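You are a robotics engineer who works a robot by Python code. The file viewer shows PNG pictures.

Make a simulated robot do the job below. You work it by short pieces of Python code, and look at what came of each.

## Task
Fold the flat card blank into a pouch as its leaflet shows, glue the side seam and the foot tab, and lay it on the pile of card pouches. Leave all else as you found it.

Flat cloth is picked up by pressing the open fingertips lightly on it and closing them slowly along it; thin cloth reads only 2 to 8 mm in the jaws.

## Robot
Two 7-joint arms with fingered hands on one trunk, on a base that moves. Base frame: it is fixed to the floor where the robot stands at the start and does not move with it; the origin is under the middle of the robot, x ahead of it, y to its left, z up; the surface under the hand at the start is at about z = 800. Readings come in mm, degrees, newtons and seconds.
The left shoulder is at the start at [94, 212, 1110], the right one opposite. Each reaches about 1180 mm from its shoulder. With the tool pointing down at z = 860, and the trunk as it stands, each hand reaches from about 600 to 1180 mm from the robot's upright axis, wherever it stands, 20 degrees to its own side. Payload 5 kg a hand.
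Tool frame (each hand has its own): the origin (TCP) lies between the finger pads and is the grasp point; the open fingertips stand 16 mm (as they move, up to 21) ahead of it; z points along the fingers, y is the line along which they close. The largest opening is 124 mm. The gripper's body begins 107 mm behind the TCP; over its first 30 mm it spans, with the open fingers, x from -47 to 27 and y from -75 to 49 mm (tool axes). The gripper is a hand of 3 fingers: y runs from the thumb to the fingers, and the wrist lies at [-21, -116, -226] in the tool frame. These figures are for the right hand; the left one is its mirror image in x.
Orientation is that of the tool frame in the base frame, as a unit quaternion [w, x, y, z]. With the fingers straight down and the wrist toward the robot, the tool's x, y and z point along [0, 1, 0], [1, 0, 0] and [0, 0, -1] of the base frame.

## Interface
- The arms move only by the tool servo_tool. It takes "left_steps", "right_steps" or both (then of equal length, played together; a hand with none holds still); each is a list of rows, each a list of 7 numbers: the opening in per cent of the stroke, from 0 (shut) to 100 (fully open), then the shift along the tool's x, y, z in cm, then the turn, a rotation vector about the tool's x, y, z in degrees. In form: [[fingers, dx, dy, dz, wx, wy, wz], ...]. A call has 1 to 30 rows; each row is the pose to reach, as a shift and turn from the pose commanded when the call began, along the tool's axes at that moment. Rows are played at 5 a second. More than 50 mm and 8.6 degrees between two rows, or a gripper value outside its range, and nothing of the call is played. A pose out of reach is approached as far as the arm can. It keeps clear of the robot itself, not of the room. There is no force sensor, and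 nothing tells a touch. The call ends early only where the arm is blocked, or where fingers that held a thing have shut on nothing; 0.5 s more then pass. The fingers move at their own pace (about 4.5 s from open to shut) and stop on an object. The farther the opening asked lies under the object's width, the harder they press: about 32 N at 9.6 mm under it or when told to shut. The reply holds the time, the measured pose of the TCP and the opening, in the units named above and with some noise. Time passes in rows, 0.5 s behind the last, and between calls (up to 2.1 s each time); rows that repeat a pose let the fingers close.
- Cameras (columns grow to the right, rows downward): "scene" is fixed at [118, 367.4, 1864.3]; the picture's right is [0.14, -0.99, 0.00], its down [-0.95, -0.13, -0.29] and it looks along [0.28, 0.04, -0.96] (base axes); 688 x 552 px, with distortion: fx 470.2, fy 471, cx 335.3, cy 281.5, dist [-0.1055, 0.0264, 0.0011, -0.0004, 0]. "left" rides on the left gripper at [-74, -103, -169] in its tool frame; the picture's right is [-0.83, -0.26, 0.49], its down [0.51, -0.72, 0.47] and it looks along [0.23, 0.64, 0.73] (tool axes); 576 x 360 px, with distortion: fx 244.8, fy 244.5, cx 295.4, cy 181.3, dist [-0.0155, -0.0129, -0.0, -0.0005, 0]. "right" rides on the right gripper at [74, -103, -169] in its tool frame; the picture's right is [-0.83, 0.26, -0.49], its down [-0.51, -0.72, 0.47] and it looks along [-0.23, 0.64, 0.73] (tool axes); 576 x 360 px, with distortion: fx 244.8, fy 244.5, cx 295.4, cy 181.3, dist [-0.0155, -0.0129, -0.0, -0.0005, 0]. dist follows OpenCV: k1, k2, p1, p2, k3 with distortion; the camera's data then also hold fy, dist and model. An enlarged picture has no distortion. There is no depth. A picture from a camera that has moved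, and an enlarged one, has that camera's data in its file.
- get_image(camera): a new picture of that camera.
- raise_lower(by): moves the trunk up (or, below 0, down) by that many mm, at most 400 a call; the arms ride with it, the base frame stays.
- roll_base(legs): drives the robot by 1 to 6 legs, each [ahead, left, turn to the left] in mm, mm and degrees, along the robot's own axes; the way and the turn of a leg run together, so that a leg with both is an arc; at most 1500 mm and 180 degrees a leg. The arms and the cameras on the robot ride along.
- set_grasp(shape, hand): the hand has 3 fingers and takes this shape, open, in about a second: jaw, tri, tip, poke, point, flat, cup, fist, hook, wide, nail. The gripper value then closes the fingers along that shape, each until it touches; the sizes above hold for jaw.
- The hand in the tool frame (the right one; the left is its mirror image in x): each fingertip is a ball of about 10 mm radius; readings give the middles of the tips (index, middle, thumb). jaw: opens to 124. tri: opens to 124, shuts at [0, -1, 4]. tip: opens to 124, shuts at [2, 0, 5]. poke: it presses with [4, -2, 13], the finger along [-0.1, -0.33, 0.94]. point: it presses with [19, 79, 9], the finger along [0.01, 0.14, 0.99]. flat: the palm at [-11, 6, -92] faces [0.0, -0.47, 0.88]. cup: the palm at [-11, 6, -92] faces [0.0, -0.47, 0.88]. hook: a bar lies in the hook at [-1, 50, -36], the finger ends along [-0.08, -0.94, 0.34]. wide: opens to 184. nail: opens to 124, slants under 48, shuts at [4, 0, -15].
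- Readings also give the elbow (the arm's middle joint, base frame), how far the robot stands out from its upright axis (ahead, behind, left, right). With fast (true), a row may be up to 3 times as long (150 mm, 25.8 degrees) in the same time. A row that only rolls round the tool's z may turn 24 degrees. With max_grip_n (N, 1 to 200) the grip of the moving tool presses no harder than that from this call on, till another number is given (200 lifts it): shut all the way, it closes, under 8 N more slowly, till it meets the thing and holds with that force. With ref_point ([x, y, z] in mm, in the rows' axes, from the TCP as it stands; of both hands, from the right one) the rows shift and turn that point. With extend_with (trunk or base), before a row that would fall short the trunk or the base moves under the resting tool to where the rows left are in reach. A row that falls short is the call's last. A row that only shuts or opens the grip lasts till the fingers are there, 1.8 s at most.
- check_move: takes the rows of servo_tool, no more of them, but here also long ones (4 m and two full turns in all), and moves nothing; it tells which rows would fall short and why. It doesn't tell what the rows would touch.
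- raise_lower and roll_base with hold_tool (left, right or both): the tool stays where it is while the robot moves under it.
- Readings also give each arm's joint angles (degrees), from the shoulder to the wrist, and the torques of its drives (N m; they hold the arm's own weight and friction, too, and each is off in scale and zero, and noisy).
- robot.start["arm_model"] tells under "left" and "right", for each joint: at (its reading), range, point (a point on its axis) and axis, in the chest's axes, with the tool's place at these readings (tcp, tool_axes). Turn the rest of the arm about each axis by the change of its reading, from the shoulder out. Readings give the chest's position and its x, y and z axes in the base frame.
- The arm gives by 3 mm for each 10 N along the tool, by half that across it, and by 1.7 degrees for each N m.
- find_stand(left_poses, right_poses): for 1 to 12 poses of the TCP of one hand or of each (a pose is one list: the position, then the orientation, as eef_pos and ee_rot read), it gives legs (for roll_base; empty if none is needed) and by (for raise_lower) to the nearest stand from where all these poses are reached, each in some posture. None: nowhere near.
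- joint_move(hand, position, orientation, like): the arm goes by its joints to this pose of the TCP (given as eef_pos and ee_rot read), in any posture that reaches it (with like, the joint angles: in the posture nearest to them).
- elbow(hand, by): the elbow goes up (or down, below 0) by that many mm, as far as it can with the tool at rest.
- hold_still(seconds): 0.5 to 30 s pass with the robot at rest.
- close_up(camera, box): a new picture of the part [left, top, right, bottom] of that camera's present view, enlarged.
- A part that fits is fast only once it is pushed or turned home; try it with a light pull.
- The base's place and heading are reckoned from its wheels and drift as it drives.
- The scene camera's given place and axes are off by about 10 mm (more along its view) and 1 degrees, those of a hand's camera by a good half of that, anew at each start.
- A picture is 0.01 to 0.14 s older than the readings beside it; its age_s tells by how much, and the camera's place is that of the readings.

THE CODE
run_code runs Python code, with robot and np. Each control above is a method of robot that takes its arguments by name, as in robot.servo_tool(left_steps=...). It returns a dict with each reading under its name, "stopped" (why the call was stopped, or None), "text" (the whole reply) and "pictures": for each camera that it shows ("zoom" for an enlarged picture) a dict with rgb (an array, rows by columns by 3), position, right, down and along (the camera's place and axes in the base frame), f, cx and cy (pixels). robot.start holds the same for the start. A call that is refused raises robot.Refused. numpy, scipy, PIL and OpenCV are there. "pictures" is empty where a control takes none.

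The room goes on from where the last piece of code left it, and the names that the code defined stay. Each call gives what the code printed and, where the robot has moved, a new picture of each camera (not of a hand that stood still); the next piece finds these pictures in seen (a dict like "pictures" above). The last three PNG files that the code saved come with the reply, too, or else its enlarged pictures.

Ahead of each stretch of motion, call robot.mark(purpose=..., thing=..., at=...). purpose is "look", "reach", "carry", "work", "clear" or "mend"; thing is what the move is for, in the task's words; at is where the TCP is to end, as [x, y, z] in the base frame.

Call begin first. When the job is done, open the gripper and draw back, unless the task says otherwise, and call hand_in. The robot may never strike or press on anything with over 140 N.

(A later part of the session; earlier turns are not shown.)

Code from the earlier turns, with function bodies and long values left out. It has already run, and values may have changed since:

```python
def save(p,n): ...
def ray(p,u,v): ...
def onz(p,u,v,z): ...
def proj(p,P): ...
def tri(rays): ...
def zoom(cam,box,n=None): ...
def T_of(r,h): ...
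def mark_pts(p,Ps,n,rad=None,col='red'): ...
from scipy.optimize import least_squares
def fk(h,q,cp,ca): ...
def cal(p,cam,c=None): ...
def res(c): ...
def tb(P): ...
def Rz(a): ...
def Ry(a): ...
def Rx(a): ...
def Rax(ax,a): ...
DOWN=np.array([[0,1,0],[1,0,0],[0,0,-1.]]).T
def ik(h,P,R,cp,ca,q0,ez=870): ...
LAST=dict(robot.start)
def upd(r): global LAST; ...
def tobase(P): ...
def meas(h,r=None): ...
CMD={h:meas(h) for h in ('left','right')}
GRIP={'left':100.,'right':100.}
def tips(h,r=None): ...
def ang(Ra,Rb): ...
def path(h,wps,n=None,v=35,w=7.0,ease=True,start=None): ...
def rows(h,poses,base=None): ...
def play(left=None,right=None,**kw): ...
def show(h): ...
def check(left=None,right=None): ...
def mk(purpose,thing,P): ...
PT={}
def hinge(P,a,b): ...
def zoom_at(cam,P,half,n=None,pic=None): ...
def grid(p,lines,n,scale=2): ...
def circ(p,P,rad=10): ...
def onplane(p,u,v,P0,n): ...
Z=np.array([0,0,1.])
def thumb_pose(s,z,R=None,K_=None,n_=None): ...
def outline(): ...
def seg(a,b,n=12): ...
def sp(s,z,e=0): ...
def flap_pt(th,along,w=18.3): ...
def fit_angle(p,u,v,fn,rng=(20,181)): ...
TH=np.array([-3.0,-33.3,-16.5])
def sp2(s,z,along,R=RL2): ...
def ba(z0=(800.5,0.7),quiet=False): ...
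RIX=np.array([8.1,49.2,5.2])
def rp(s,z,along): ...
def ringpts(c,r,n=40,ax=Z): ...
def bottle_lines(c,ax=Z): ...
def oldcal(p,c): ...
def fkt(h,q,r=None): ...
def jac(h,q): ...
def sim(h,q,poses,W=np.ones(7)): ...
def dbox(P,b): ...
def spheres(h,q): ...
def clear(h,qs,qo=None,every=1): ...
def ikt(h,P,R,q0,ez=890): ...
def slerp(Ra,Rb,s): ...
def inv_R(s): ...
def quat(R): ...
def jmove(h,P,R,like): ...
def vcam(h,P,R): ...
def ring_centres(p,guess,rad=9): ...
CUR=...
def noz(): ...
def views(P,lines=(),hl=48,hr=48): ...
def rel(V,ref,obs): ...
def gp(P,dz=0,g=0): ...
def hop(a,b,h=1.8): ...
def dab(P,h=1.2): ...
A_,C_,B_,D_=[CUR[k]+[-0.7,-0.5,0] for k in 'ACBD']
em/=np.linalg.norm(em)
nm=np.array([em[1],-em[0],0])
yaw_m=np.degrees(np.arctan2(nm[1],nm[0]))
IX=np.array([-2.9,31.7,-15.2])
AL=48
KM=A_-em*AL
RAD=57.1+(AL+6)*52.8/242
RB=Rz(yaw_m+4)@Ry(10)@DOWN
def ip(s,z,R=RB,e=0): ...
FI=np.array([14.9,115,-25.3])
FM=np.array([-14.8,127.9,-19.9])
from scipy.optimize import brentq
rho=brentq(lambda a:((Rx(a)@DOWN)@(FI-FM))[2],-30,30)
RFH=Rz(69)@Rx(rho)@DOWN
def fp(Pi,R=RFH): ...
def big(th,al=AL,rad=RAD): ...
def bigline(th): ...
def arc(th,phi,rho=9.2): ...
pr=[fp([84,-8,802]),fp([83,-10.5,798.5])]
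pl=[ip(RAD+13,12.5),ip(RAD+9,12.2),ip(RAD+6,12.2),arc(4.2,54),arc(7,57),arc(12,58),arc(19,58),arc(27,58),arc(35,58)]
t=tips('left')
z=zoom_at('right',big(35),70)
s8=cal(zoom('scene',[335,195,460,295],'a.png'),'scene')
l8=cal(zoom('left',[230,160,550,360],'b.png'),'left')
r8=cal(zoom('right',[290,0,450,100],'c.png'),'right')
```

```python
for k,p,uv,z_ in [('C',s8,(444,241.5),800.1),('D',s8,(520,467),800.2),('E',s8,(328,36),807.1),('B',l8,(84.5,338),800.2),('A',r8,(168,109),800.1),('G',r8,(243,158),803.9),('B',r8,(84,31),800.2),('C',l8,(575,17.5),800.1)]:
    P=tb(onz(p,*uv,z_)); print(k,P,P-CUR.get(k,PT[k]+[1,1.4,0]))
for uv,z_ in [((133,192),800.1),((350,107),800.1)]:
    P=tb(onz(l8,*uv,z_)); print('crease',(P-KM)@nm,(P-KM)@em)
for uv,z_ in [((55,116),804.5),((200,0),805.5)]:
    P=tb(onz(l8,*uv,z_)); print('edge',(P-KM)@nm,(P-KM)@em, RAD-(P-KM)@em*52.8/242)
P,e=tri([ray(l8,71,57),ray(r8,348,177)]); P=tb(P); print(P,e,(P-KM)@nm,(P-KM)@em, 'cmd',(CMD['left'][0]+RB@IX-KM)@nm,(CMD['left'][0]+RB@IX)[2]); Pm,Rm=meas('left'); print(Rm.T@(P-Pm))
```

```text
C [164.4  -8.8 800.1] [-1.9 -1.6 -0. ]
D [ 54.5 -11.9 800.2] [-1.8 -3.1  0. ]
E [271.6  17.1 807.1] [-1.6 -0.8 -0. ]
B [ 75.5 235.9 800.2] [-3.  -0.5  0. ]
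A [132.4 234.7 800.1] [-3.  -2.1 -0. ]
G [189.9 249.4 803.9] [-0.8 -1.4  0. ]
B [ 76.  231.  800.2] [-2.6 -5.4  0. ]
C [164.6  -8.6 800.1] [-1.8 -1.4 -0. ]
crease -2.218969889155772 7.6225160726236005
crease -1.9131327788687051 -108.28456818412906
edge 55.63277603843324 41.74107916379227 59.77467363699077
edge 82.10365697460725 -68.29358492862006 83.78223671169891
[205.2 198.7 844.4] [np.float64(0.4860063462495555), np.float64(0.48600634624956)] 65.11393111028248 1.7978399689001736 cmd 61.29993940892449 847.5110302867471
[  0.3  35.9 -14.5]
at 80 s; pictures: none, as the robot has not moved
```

```python
KM=KM-nm*2.1; A_=A_-nm*2.1-em*0.5; RAD=68.3
RB=Rz(yaw_m+6)@Ry(15)@DOWN
def ip(s,z,R=None,e=0):
    R=RB if R is None else R
    return (KM+nm*s+Z*z+em*e-R@IX,R,GRIP['left'])
mk('mend','big panel of the card blank',ip(RAD+3,13)[0])
pl=[ip(RAD+6,42),ip(RAD+14,28),ip(RAD+14.5,15),ip(RAD+13,11.7),ip(RAD+8.5,11.7),ip(RAD+5,12),ip(RAD+3.2,13.2),ip(RAD+2.6,15.5)]
r=play(pl); t=tips('left'); print((t[0]-KM)@nm,t[0][2])
z=zoom_at('left',big(6),70); grid(z,bigline(6),'a.png',1)
z=zoom_at('right',big(6),48); grid(z,[],'b.png',1)
```

```text
left t 81.8 P [176.  191.7 809.3] err [ 1.3 -0.6  0.3] rot err 0.3 gap 44.9 tips [[-3.1, 32.8, -13.8], [13.4, -3.8, -56.2], [-3.6, -32.0, -16.0]] 
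   q [97.8, 22.6, -51.0, 79.1, 40.3, -96.2, 50.9] tq [48.01, 0.91, 13.93, 10.61, -0.09, 0.47, 0.06] elbow [-217.5  464.8  926.5]
72.78478051985644 814.3009046226156
at 82 s; pictures: scene, right, left, a.png, b.png
```

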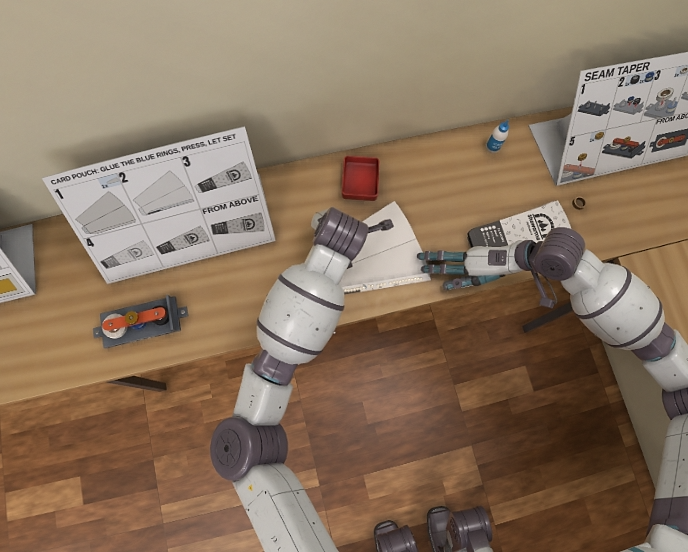

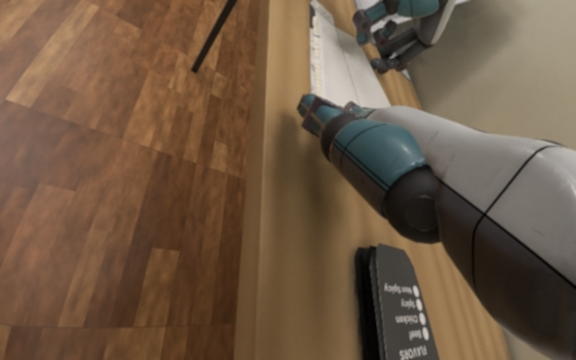

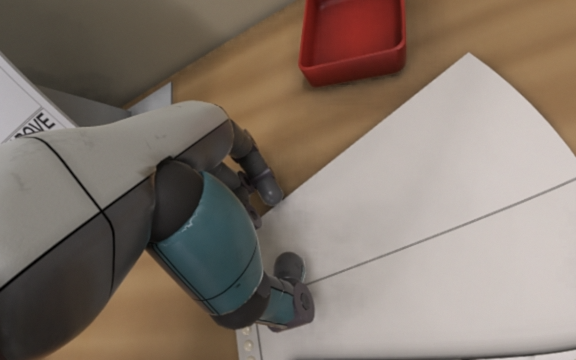

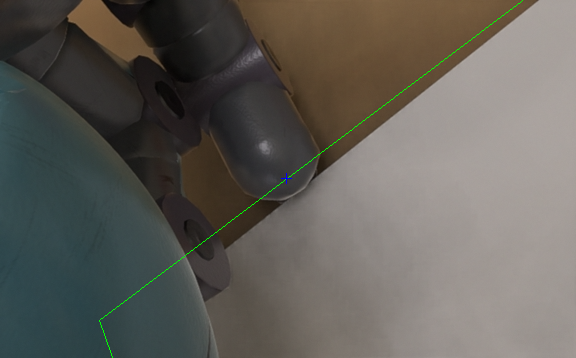

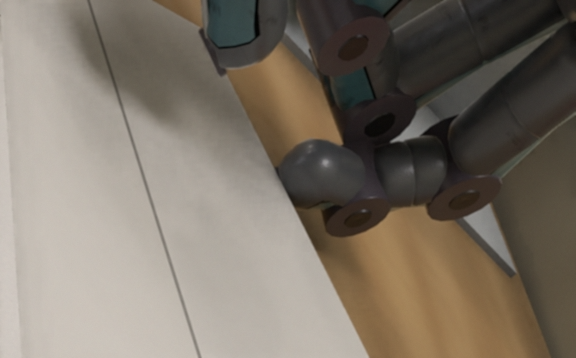

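```python
l9=cal(zoom('left',[230,160,422,280],'a.png'),'left'); l9f=cal(zoom('left',[290,30,576,310],'b.png'),'left')
z=zoom('left',[240,175,312,220],'c.png')
def dark_line(p,cols,v0,v1):
    g=p['rgb'].astype(float).mean(2); out=[]
    for u,a,b in zip(cols,v0,v1):
        c=g[a:b,u-1:u+2].mean(1); w=np.clip(np.median(c)-c-6,0,None); out.append((u,a+(w*np.arange(len(c))).sum()/w.sum()))
    return out
def crease_s(p,als):
    for al in als:
        u,v=proj(p,tobase(KM-em*al)); u=int(u); v=int(v)
        (uu,vv),=dark_line(p,[u],[v-14],[min(v+18,p['rgb'].shape[0])]); P=tb(onz(p,uu,vv,800.1)); print('crease at',round((KM-P)@em,1),'s',round((P-KM)@nm,2))
crease_s(l9f,[10,60,120,160])
```

```text
crease at 7.9 s -5.55
crease at 58.3 s -2.76
crease at 119.1 s -1.16
crease at 159.7 s -0.1
at 82 s; pictures: a.png, b.png, c.png
```

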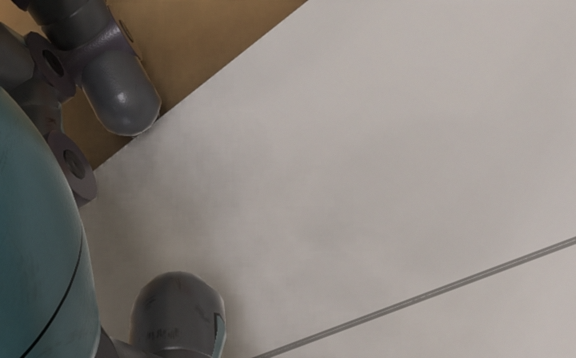

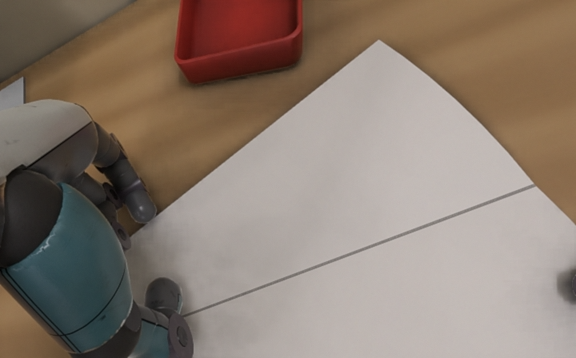

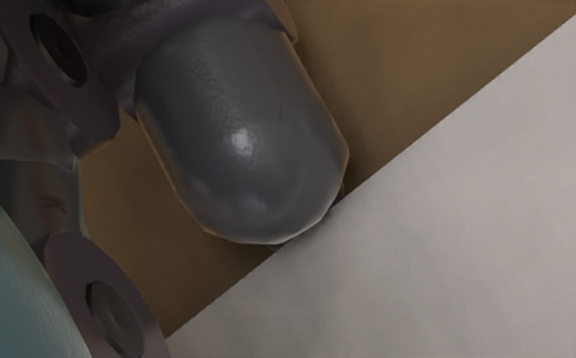

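```python
KM=KM-nm*4.3; A_=A_-nm*4.3
def arc(th,phi,rho=9.2):
    t,f=np.radians(th),np.radians(phi); return ip(RAD*np.cos(t)+rho*np.cos(f),0.2+RAD*np.sin(t)+rho*np.sin(f))
mk('work','big panel of the card blank',ip(-RAD+16,8)[0])
pl=[arc(9,55,9.6),arc(14,56,9.4),arc(20,57,9.3),arc(27,57,9.3),arc(34,57,9.3)]
r=play(pl); t=tips('left'); print((t[0]-KM)@nm,t[0][2])
z=zoom_at('left',big(34),70); grid(z,bigline(34),'a.png',1)
z=zoom_at('right',big(34),48); grid(z,[],'b.png',1)
l9f=cal(zoom('left',[290,80,576,360],'c.png'),'left'); crease_s(l9f,[30,60,120,160])
```

```text
left t 83.3 P [161.  189.9 840.2] err [-0.3 -0.7  0.5] rot err 0.3 gap 44.2 tips [[-3.5, 32.6, -14.9], [13.4, -3.8, -56.2], [-3.6, -32.0, -16.0]] 
   q [98.7, 23.1, -49.9, 82.2, 41.2, -99.6, 51.8] tq [47.98, 1.33, 14.29, 10.08, -0.24, 0.55, 0.1] elbow [-214.7  467.2  933.5]
62.13515136591617 846.3164048101203
crease at 28.6 s -3.36
crease at 58.6 s -1.57
crease at 120.9 s 2.11
crease at 162.2 s 4.52
at 83 s; pictures: scene, left, a.png, b.png, c.png
```

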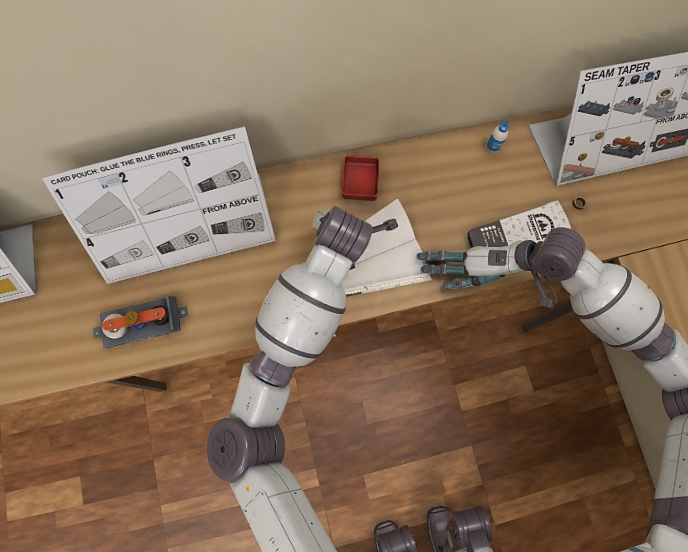

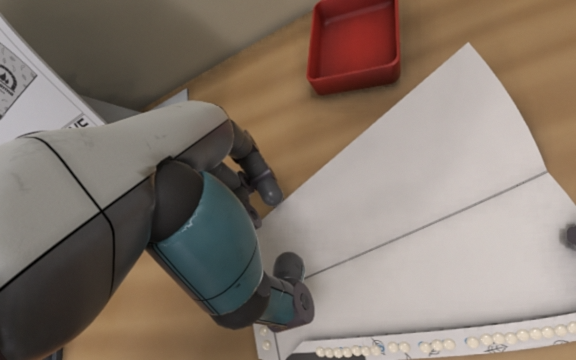

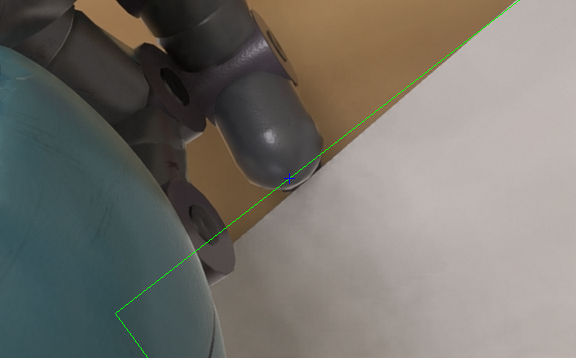

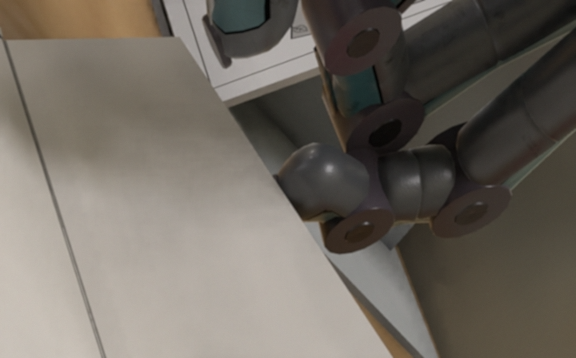

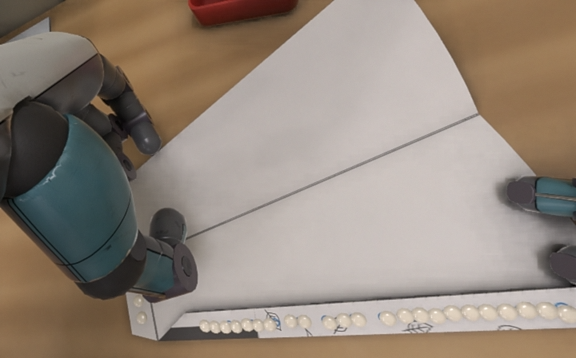

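```python
MODEL={k:PT[k].copy() for k in ['A','B','C','D','T1','T2','r1','r2','r3']}
em0=MODEL['A']-MODEL['C']; em0[2]=0; em0/=np.linalg.norm(em0); nm0=np.array([em0[1],-em0[0],0])
def card(x,k):
    """x=(da,du,yaw,panel angle)"""
    if k in ('E','G'):
        al,rad=(236,109.9) if k=='E' else (-6,57.1); t=np.radians(x[3])
        P=MODEL['A']-em0*al+rad*(nm0*np.cos(t)+Z*np.sin(t))
    else: P=MODEL[k]
    c=np.array([110,110,0.]); return Rz(x[2])@(P-c)+c+[x[0],x[1],0]
def fitcard(obs,x0,lines=()):
    def f(x):
        o=[]
        for p,k,uv in obs: o+=list((proj(p,tobase(card(x,k)))-uv)*np.linalg.norm(tobase(card(x,k))-p['position'])/p['f'])
        for p,(k1,k2),uv in lines:
            a,b=proj(p,tobase(card(x,k1))),proj(p,tobase(card(x,k2))); d=(b-a)/np.linalg.norm(b-a); w=np.array(uv)-a; o.append((d[0]*w[1]-d[1]*w[0])*250/p['f'])
        return np.r_[o,(x[3]-x0[3])*1e-3]
    s=least_squares(f,x0); print('card',np.round(s.x,2).tolist(),'res',s.fun); return s.x
la=cal(zoom('left',[384,30,576,190],'a.png'),'left'); lb_=cal(zoom('left',[240,175,312,220],'b.png'),'left'); ra=cal(zoom('right',[350,20,422,65],'c.png'),'right')
```

```text
at 83 s; pictures: a.png, b.png, c.png
```

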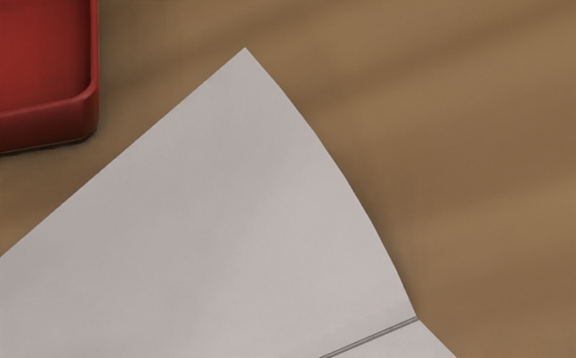

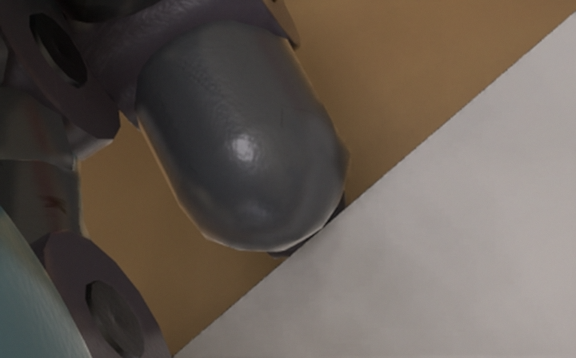

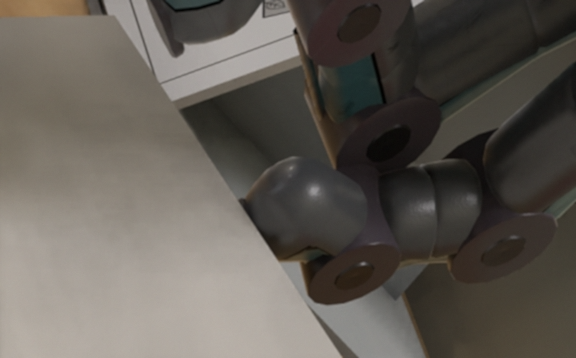

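```python
X=fitcard([(la,'E',(245,47.5)),(la,'C',(417.5,318.5)),(l9f,'B',(157,342))],[-4,0,3,30],[(l9f,('A','C'),(188,237)),(lb_,('G','E'),(175,356)),(lb_,('G','E'),(575,14))])
def crease_frame(X):
    A,C=card(X,'A'),card(X,'C'); e=A-C; e[2]=0; e/=np.linalg.norm(e); return A,e,np.array([e[1],-e[0],0])
A2,em2,nm2=crease_frame(X)
Pm,Rm=meas('left')
for zz in (-14,-15,-16):
    c=onplane(lb_,266,168,Pm+Rm@[0,0,zz],Rm[:,2]); G,E=card(X,'G'),card(X,'E'); d=(E-G)/np.linalg.norm(E-G); q=G+d*((c-G)@d)
    print(Rm.T@(c-Pm),'edge-ball',(q-c)@nm2,(q-c)@em2,(q-c)[2],np.linalg.norm(q-c),'ball s',(c-A2)@nm2,'al',(A2-c)@em2,'z',c[2])
```

```text
card [-7.28, -1.46, 3.41, 30.93] res [-0.1 -0.1 -1.1  1.1  1.5 -2.2 -1.2 -0.8 -0.5  0. ]
[ -5.9  32.1 -14. ] edge-ball -5.941971411899241 -2.0996378670600793 -8.805801727854487 10.828557036969677 ball s 67.07360853282432 al 56.83820890364572 z 845.5701387059162
[ -6.3  31.3 -15. ] edge-ball -5.28347845269983 -2.1035448117620628 -9.939457916131914 11.451326080493555 ball s 66.50804836056481 al 57.330872004995264 z 846.7594869622493
[ -6.8  30.4 -16. ] edge-ball -4.624985493500365 -2.107451756464056 -11.073114104409456 12.183829434549052 ball s 65.94248818830523 al 57.82353510634482 z 847.9488352185825
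at 83 s; pictures: none, as the robot has not moved
```

```python
RAD=71.3; em,nm=em2,nm2
KM=CMD['left'][0]+RB@IX-nm*66.5-Z*46.6; print(KM)
RB2=Rz(3)@Ry(9)@DOWN
def nailarc(th,dl,R=None,ni=(7.8,9.9)):
    t=np.radians(th); r_=RAD-dl
    return ip(r_*np.cos(t)+0.8*np.sin(t)+ni[0],r_*np.sin(t)-0.8*np.cos(t)+ni[1],R)
pl=[arc(36,60,10.7),arc(44,60,10.3),arc(52,60,10.0),arc(60,57,9.8),arc(68,50,9.7),arc(76,42,9.7),arc(84,32,9.7),nailarc(92,6)]
for i,t_ in enumerate([101,110,119,128,137,144]):
    s=(i+1)/6; pl.append(nailarc(t_,7+2.5*min(1,s*2),slerp(RB,RB2,s),(7.8-1.0*s,9.9+0.7*s)))
print([round(float(np.linalg.norm((p[0]+p[1]@IX-KM))),1) for p in pl])
r=play(pl)
z=zoom('scene',[300,205,460,333],'a.png')
z=zoom('right',[270,0,430,100],'b.png')
```

```text
[130.3 183.5 799.6]
[81.3, 81.4, 81.4, 81.3, 80.8, 79.7, 77.8, 75.5, 72.6, 70.5, 68.3, 66.8, 65.2, 63.9]
left t 86.6 P [ 55.1 176.4 838. ] err [ 0.7 -0.5  0.9] rot err 0.3 gap 44.3 tips [[-3.5, 32.6, -14.9], [13.4, -3.8, -56.2], [-3.6, -32.0, -16.0]] 
   q [91.9, 30.5, -50.0, 105.6, 40.9, -101.2, 53.7] tq [40.26, 3.72, 15.25, 8.64, -0.45, 0.61, 0.19] elbow [-261.1  521.7  896.1]
at 87 s; pictures: scene, right, left, a.png, b.png
```

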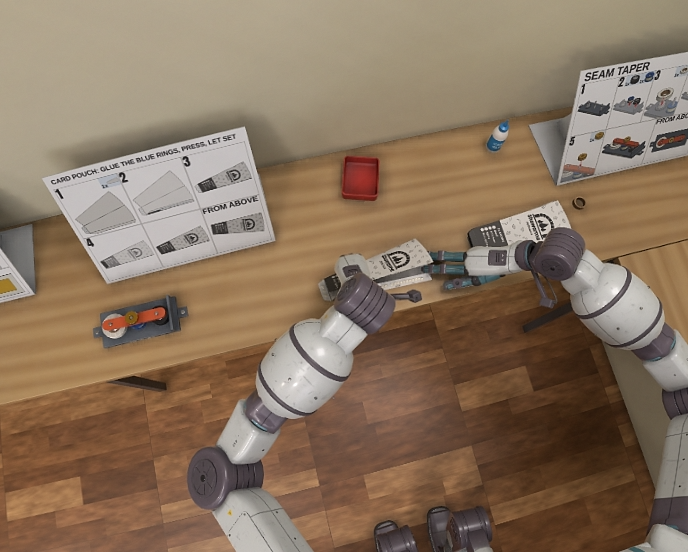

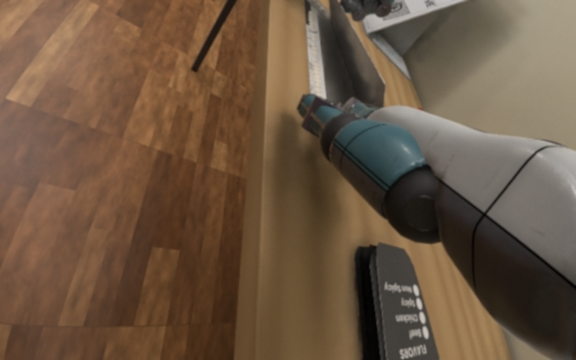

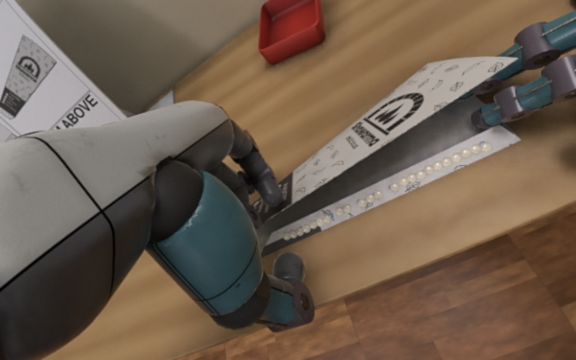

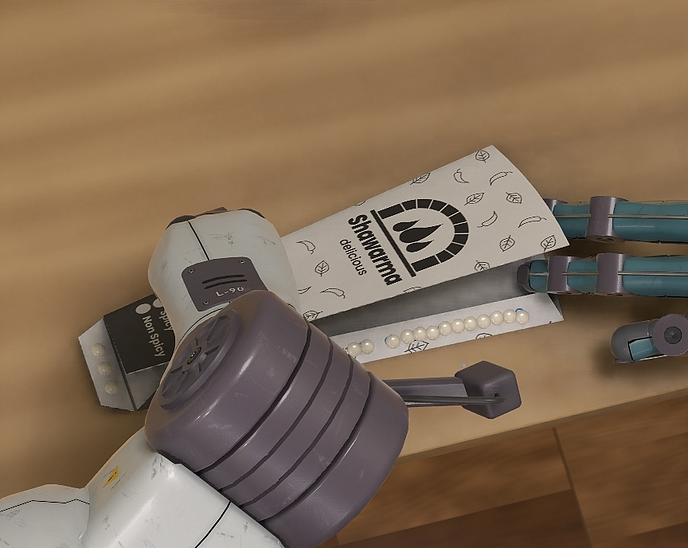

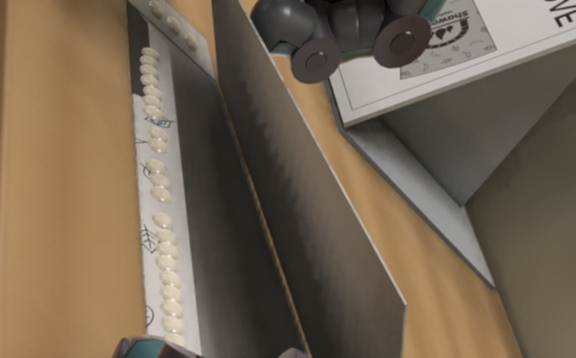

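```python
s10=cal(zoom('scene',[300,205,460,333]),'scene')
X=fitcard([(s10,'C',(492,145)),(s10,'D',(563,320)),(s10,'E',(569,245)),(s10,'A',(103,317)),(s10,'B',(135,410))],[-7,-1,3.4,143])
def seam_frame(X):
    B,D=card(X,'B'),card(X,'D'); e=B-D; e[2]=0; e/=np.linalg.norm(e); return B,D,e,np.array([e[1],-e[0],0])
SB=np.array([-0.7,-0.5,0])
Bc,Dc,es,ns=seam_frame(X); Bc=Bc+SB; Dc=Dc+SB
end=nailarc(180,9.5,RB2,(6.8,10.6)); ball=end[0]+RB2@IX; print(Bc,Dc,'ball s from seam',(ball-Bc)@ns,'along',(Bc-ball)@es)
NI=(6.8,10.6)
def lseam(s,al,z,R=None):
    R=RB2 if R is None else R
    return (Bc*[1,1,0]+Z*800-es*al+ns*s+Z*z-R@IX,R,GRIP['left'])
alb=(Bc-ball)@es
pr=[fp([84.5,-7,805]),fp([85,-4.5,811]),fp([85,-8,814]),fp([84,-25,814.5]),fp([82,-42,822]),fp([82,-48,840]),fp([82,-48,865])]
hold=(CMD['left'][0],CMD['left'][1],GRIP['left'])
pl=[hold,hold,nailarc(145,9.5,RB2,NI),nailarc(147,9.5,RB2,NI),nailarc(154,9.5,RB2,NI),nailarc(162,9.5,RB2,NI),nailarc(170,9.5,RB2,NI),lseam(15.5,alb,15),lseam(15,alb,10),lseam(15,alb,6)]
r=play(pl,pr); T_SEAM=LAST['clock']; t=tips('left'); print((t[0]-Bc)@ns,t[0][2])
s11=cal(zoom('scene',[300,205,460,333],'a.png'),'scene')
```

```text
card [-9.29, -1.4, 4.34, 141.98] res [-0.4  0.8 -0.4 -0.5  0.9 -0.2 -0.2 -0.2 -0.  -0.  -0. ]
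[ 58.2 230.1 800.2] [ 54.6 -16.1 800.2] ball s from seam 18.77508446530832 along 56.37538993616222
left t 89.2 P [ 39.6 173.1 800.2] err [ 1.  -1.5  4.3] rot err 0.6 gap 44.6 tips [[-3.6, 31.0, -15.9], [13.4, -3.8, -56.2], [-3.6, -32.0, -16.0]] 
   q [88.7, 31.7, -51.6, 107.6, 38.6, -98.6, 55.6] tq [32.8, 4.33, 11.24, 8.09, 0.35, 0.13, 0.07] elbow [-276.2  531.   877.3]
right t 89.2 P [  59.2 -161.7  843.3] err [0.5 0.5 0.5] rot err 0.2 gap 0.0 tips [[15.9, 119.3, -30.5], [-15.1, 130.9, -24.6], [51.1, 69.3, -58.0]] 
   q [88.2, 52.7, -44.2, 100.5, 83.4, -71.7, -36.3] tq [37.26, 8.21, 20.9, 7.16, 0.52, 1.05, 0.41] elbow [-360.9 -486.3  947.7]
15.31973582103876 811.417211366004
at 89 s; pictures: scene, right, left, a.png
```

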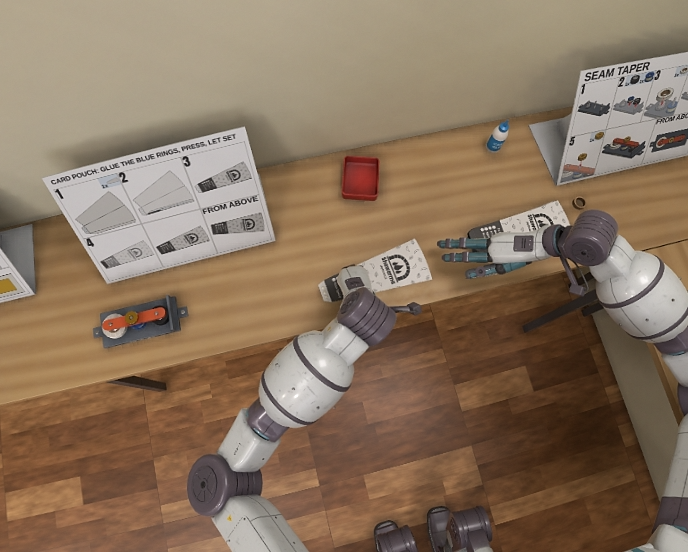

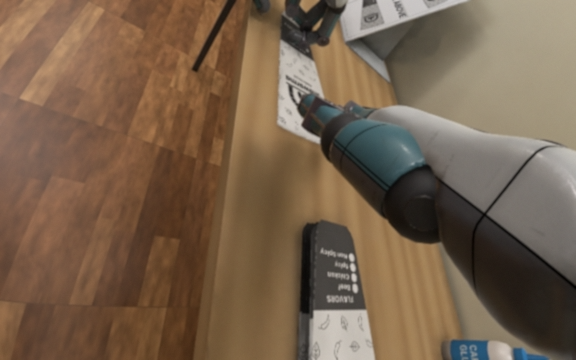

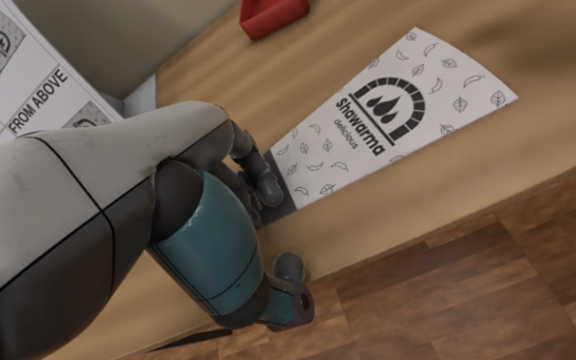

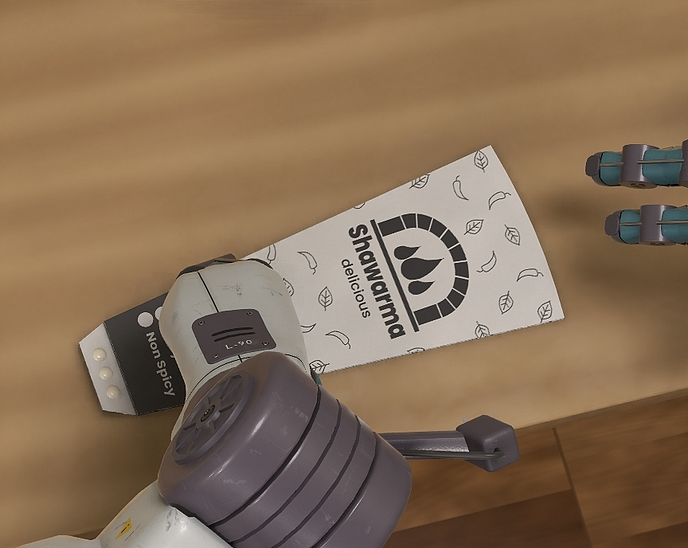

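```python
X=fitcard([(s11,'C',(492,145)),(s11,'D',(564,319)),(s11,'A',(104,321)),(s11,'B',(136,416))],[-9,-1,4.3,180])
Bc,Dc,es,ns=seam_frame(X); Bc=Bc+SB; Dc=Dc+SB; yaw_s=np.degrees(np.arctan2(ns[1],ns[0])); print(Bc,Dc,yaw_s,(tips('left')[0]-Bc)@ns)
RS=Rz(90+yaw_s)@Rx(-4)@Ry(4)@DOWN
def rp(s,z,along,R=None,g=65):
    R=RS if R is None else R
    return (Dc*[1,1,0]+Z*800+es*along+ns*s+Z*z-R@RIX,R,g)
mk('reach','side seam',rp(10,6,20)[0])
r=play(right=path('right',[([62,-95,868],slerp(RFH,RS,0.8),100)],n=3,ease=False))
r=upd(robot.set_grasp(shape='jaw',hand='right')); GRIP['right']=100.
pr=path('right',[rp(10.5,30,18,g=70),rp(10.5,15,18)],n=6)+[rp(10.5,9,18),rp(10.5,4.5,18)]
r=play(right=pr); t=tips('right'); print((t[0]-Dc)@ns,(t[0]-Dc)@es,t[0][2])
```

```text
card [-10.65, -1.73, 5.01, 180.0] res [-0.8  0.9 -0.1 -0.1  0.1  0.2  0.8 -0.9  0. ]
[ 55.5 229.3 800.2] [ 54.7 -17.  800.2] -0.17889402596036846 17.4116711992087
right t 90.3 P [ 61.  -96.4 870. ] err [-1.  -1.4  2. ] rot err 0.4 gap 0.0 tips [[15.9, 119.3, -30.5], [-15.1, 130.9, -24.6], [51.1, 69.3, -58.0]] 
   q [96.2, 43.4, -48.1, 93.2, 90.0, -83.9, -46.2] tq [42.7, 3.45, 21.82, 7.73, 1.09, 1.03, 0.28] elbow [-293.4 -431.4  958.7]
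right t 93.3 P [ 71.3 -47.2 820.8] err [-1.3  0.6  7.1] rot err 1.3 gap 80.3 tips [[7.9, 50.0, 5.2], [-14.8, 49.1, 5.0], [0.6, -50.7, 3.9]] 
   q [95.2, 38.1, -51.1, 88.7, 89.1, -82.2, -49.9] tq [37.6, 2.79, 14.94, 5.72, -0.34, -0.52, -0.08] elbow [-272.3 -395.3  938.5]
9.270951318835088 19.56017105000981 812.6786680578577
at 93 s; pictures: scene, right
```

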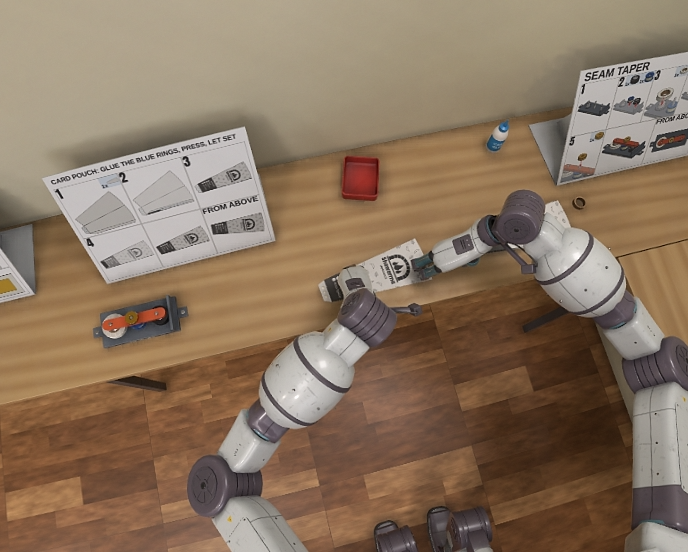

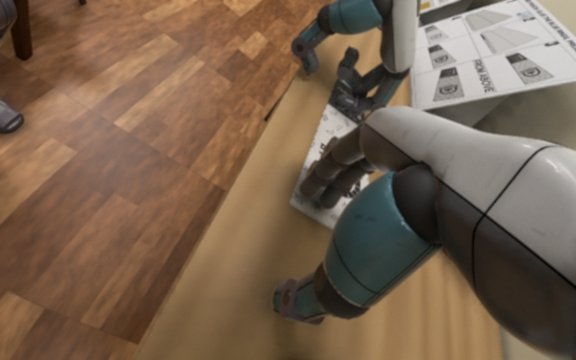

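```python
mk('work','side seam',lseam(13,36,4)[0])
pl=[lseam(15,58,5)]+[lseam(13,a,5) for a in np.arange(63,124,6)]+[lseam(13,a,5) for a in np.arange(116,34,-8)]+[lseam(13,35,3)]
r=play(left=pl); t=tips('left'); print((t[0]-Bc)@ns,(Bc-t[0])@es,t[0][2])
z=cal(zoom('scene',[300,205,460,333]),'scene'); grid(z,[([card(X,k) for k in ['A','C','D','B','A','T1','T2','B']],'lime')],'a.png',1)
```

```text
left t 98.6 P [ 35.9 191.9 801.8] err [ 1.3 -3.4  8.9] rot err 1.1 gap 45.4 tips [[-3.7, 33.2, -14.9], [13.4, -3.8, -56.2], [-2.6, -33.2, -15.9]] 
   q [87.8, 34.0, -50.7, 109.0, 39.3, -97.5, 54.7] tq [29.87, 9.89, 10.25, 4.32, -0.47, -1.31, -0.05] elbow [-286.6  546.6  877.5]
15.615614706521413 39.35762481603239 811.9406286509931
at 99 s; pictures: scene, left, a.png
```

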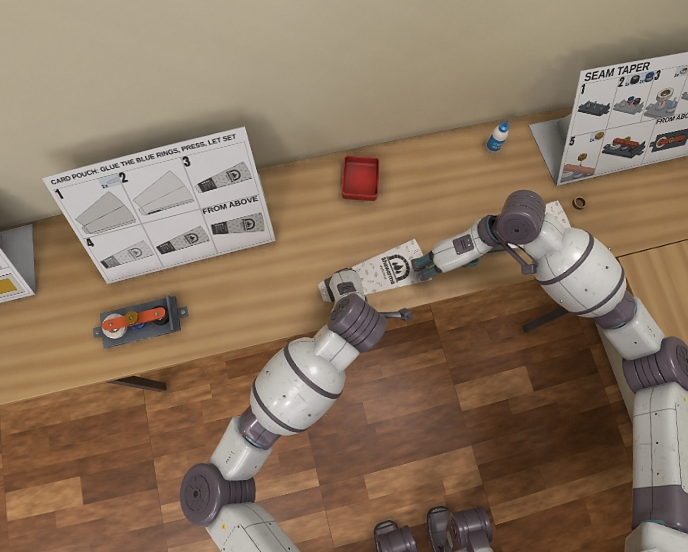

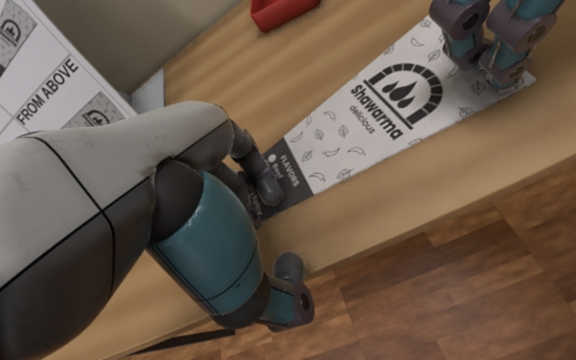

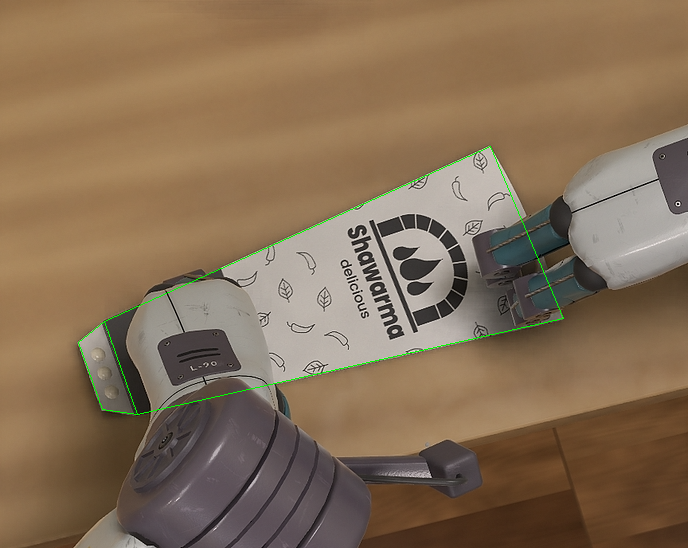

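```python
RH2=Rz(90+yaw_s)@Ry(-0.8)@DOWN
def rp(s,z,along,R=None,g=65):
    R=RS if R is None else R
    return (Dc*[1,1,0]+Z*800+es*along+ns*s+Z*z-R@np.array([8.1,g*0.62+9.3,5.2]),R,g)
pr=[rp(10.5,5.5,a) for a in np.arange(24,128,6)]
for i,a in enumerate(np.linspace(119,68,8)):
    s=(i+1)/8; pr.append(rp(10.5,5.5,a,None,65-36*s))
pr+=[rp(10.5,5,65,slerp(RS,RH2,0.6),29),rp(10.5,4,65,RH2,29)]
print(len(pr)); mk('work','side seam',pr[-1][0])
r=play(right=pr); print([((t-Dc)@ns).round(1) for t in tips('right')],[((t-Dc)@es).round(1) for t in tips('right')],tips('right')[:,2])
z=cal(zoom('scene',[300,205,460,333]),'scene'); grid(z,[([card(X,k) for k in ['A','C','D','B','A','T1','T2','B']],'lime')],'a.png',1)
Ac=card(X,'A')+SB; et=Ac-Bc; et[2]=0; et/=np.linalg.norm(et); nt=np.array([et[1],-et[0],0]); KT=(Ac+Bc)/2; KT[2]=800; yaw_t=np.degrees(np.arctan2(nt[1],nt[0])); print(KT,nt*100,yaw_t)
RTB=Rz(yaw_t)@Ry(-11)@DOWN
def tp(s,z,e=0,R=None):
    R=RTB if R is None else R
    return (KT+nt*s+Z*z+et*e-R@TH,R,GRIP['left'])
pl=path('left',[(CMD['left'][0]+Z*35,None,None),([60,222,848],slerp(RB2,RTB,0.45),None),tp(-36,36),tp(-35,15.5)],w=7.8)
clear('left',sim('left',LAST['left_joint angles'],pl),every=2); check(pl)
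```

```text
28
right t 104.7 P [ 72.3  20.2 818.7] err [-1.2 -0.4  9.9] rot err 0.4 gap 34.5 tips [[8.2, 28.7, 5.4], [-15.6, 28.6, 4.6], [0.2, -23.9, 2.4]] 
   q [95.1, 32.0, -51.2, 85.3, 90.0, -81.7, -46.9] tq [36.03, 2.22, 14.9, 6.24, -0.75, -0.26, -0.11] elbow [-250.8 -351.8  919.5]
[np.float64(9.4), np.float64(33.2), np.float64(17.2)] [np.float64(66.0), np.float64(65.8), np.float64(13.4)] [813.7 814.6 815.9]
[ 83.8 232.3 800. ] [ 10.6 -99.4   0. ] -83.93994376991814
0 [ 89.  34. -50. 109.  41. -99.  55.] elb [-285.  546.  887.] 41 knuck-table | 73 palm2-knuck
2 [ 89.  36. -48. 109.  46. -93.  44.] elb [-291.  564.  898.] 67 knuck-table | 70 knuck-knuck
4 [ 89.  40. -46. 108.  55. -83.  27.] elb [-307.  587.  904.] 78 knuck-table | 75 knuck-knuck
6 [ 88.  41. -44. 104.  65. -76.   8.] elb [-316.  598.  905.] 83 knuck-table | 76 knuck-knuck
8 [ 88.  41. -42.  98.  76. -73. -12.] elb [-315.  596.  904.] 84 knuck-table | 74 knuck-knuck
10 [ 88.  39. -41.  91.  87. -75. -33.] elb [-306.  584.  900.] 80 knuck-table | 72 knuck-knuck
12 [ 88.  36. -40.  84.  95. -80. -52.] elb [-295.  566.  895.] 68 knuck-table | 69 knuck-knuck
13 [ 87.  36. -40.  83.  95. -79. -53.] elb [-298.  565.  888.] 49 knuck-table | 68 knuck-knuck
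left 14 every row is in reach
left fingertips at the last pose, as now bent (base frame): [[420.0, 380.0, 827.0], [414.0, 426.0, 861.0], [390.0, 438.0, 816.0]]
at 105 s; pictures: scene, right, a.png
```

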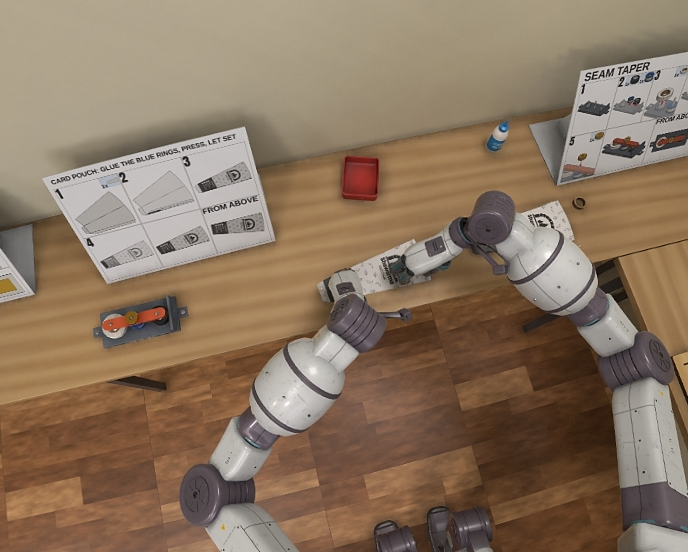

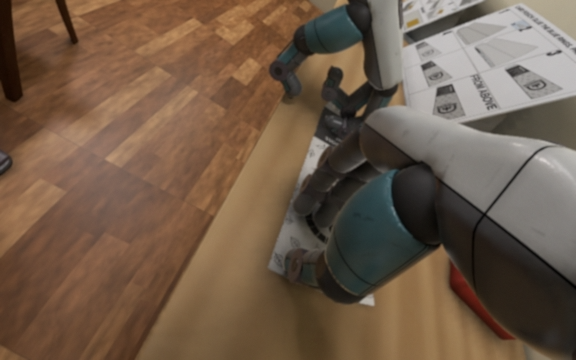

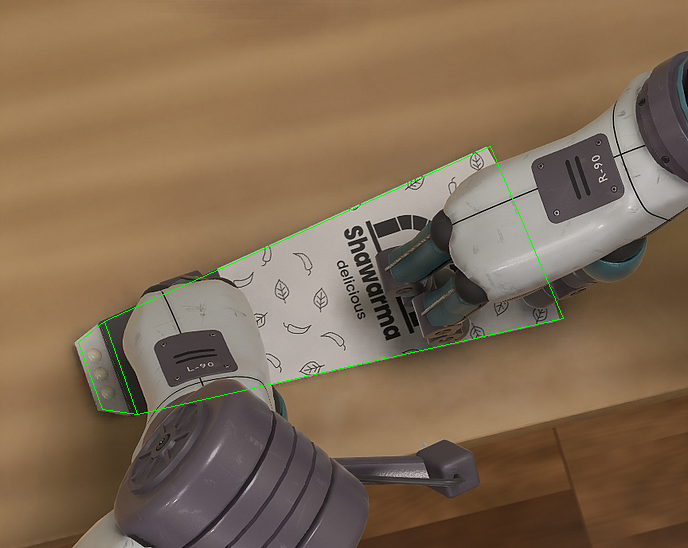

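```python
X[1]+=2.1; KT=KT+[0,2.1,0]
pl=path('left',[(CMD['left'][0]+Z*35,None,None),([60,222,848],slerp(RB2,RTB,0.45),None),tp(-36,36),tp(-34,15)],w=7.8)
mk('reach','foot tab',pl[-1][0])
r=play(left=pl); t=tips('left'); print((t[2]-KT)@nt,(t[2]-KT)@et,t[2][2])
def tabline(X): return [([card(X,k)+SB for k in ['A','C','D','B','A','T1','T2','B']],'lime')]
z=zoom_at('left',KT-nt*14+Z*5,64); grid(z,tabline(X)+[(circ(z,t[2],10.7),'red')],'a.png',2)
z=zoom_at('scene',KT-nt*14+Z*5,57); grid(z,tabline(X)+[(circ(z,t[2],10.7),'red')],'b.png',1)
z=zoom_at('right',KT-nt*14+Z*5,48); grid(z,tabline(X)+[(circ(z,t[2],10.7),'red')],'c.png',1)
```

```text
left t 108.0 P [ 87.5 231.6 805.5] err [ 0.5 -1.3  0.3] rot err 0.2 gap 44.6 tips [[-2.9, 33.2, -13.7], [13.4, -3.8, -56.2], [-2.6, -33.2, -15.9]] 
   q [87.3, 36.0, -40.3, 83.3, 94.8, -79.2, -53.3] tq [42.12, 8.63, 14.89, 10.82, 1.47, 0.85, 0.21] elbow [-298.9  565.2  886.3]
-32.48250637381866 0.8198452076912275 814.7265095024779
at 108 s; pictures: scene, right, left, a.png, b.png, c.png
```

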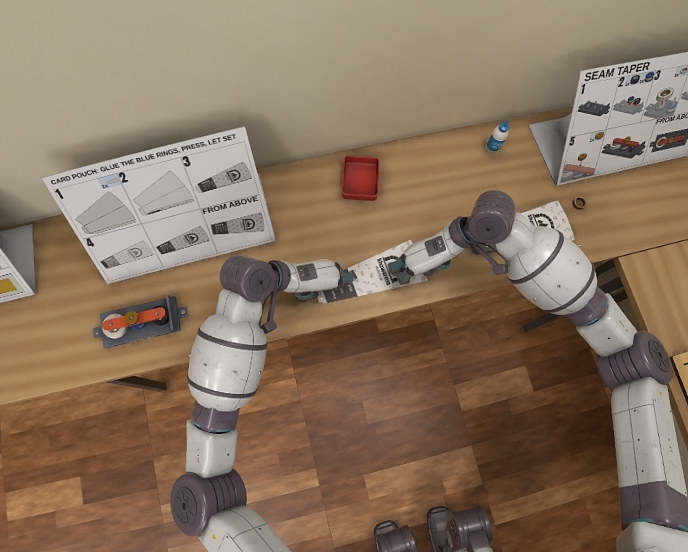

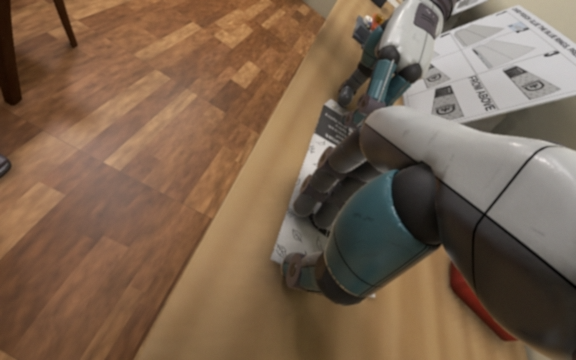

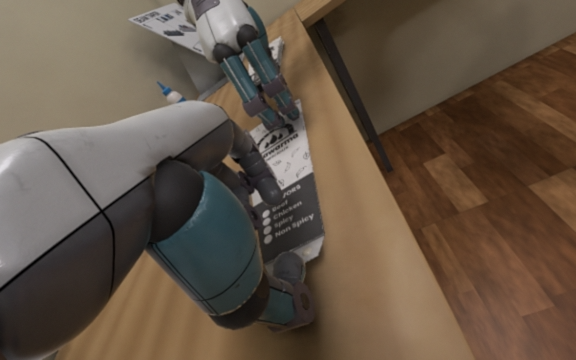

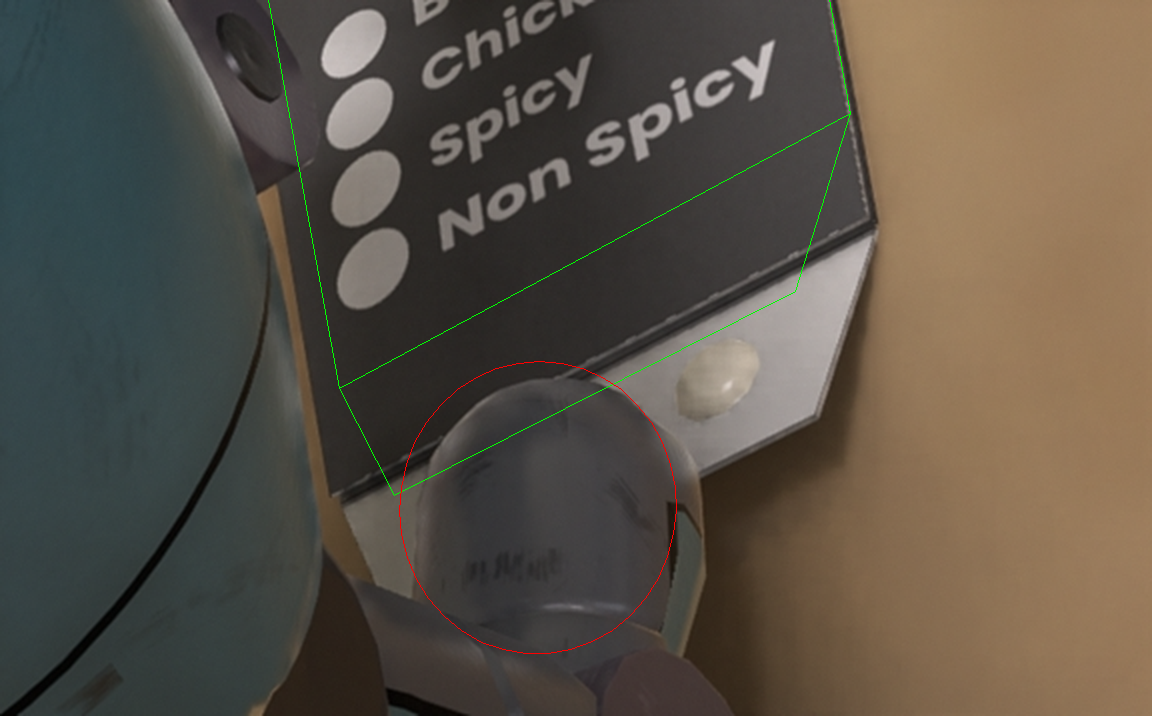

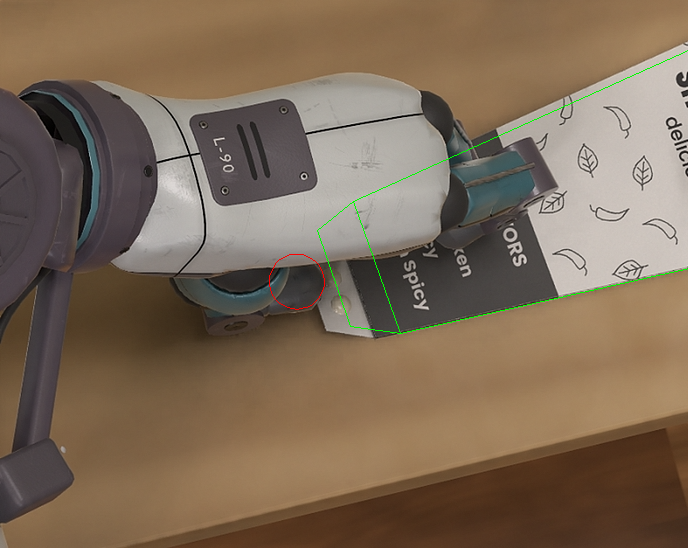

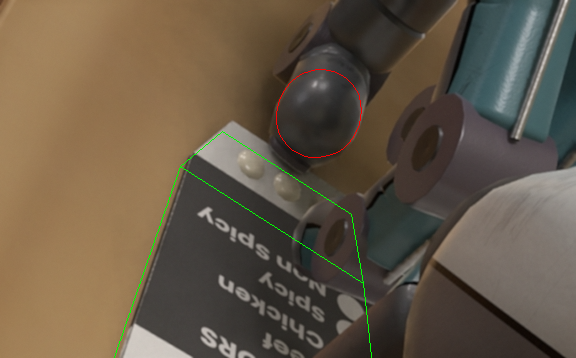

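```python
show('right'); print(tips('right'))
s12=cal(zoom('scene',[300,205,460,333],'a.png'),'scene')
z=zoom('right',[230,180,422,300],'b.png')
l12=zoom_at('left',KT-nt*14+Z*5,64)
z=zoom('left',[230,80,342,150],'c.png')
```

```text
right t 108.0 P [ 72.7  21.1 816.6] err [-0.7  0.5  7.8] rot err 0.9 gap 38.1 tips [[6.9, 27.5, 5.4], [-15.6, 28.6, 4.6], [1.1, -27.9, 2.6]] 
   q [95.0, 32.1, -50.8, 85.3, 90.5, -81.6, -47.1] tq [34.01, 2.69, 13.56, 6.49, -0.73, -0.54, -0.18] elbow [-253.1 -353.5  918.7]
[[ 66.   48.8 812. ]
 [ 88.5  49.7 812.8]
 [ 71.4  -6.7 813.2]]
at 108 s; pictures: a.png, b.png, c.png
```

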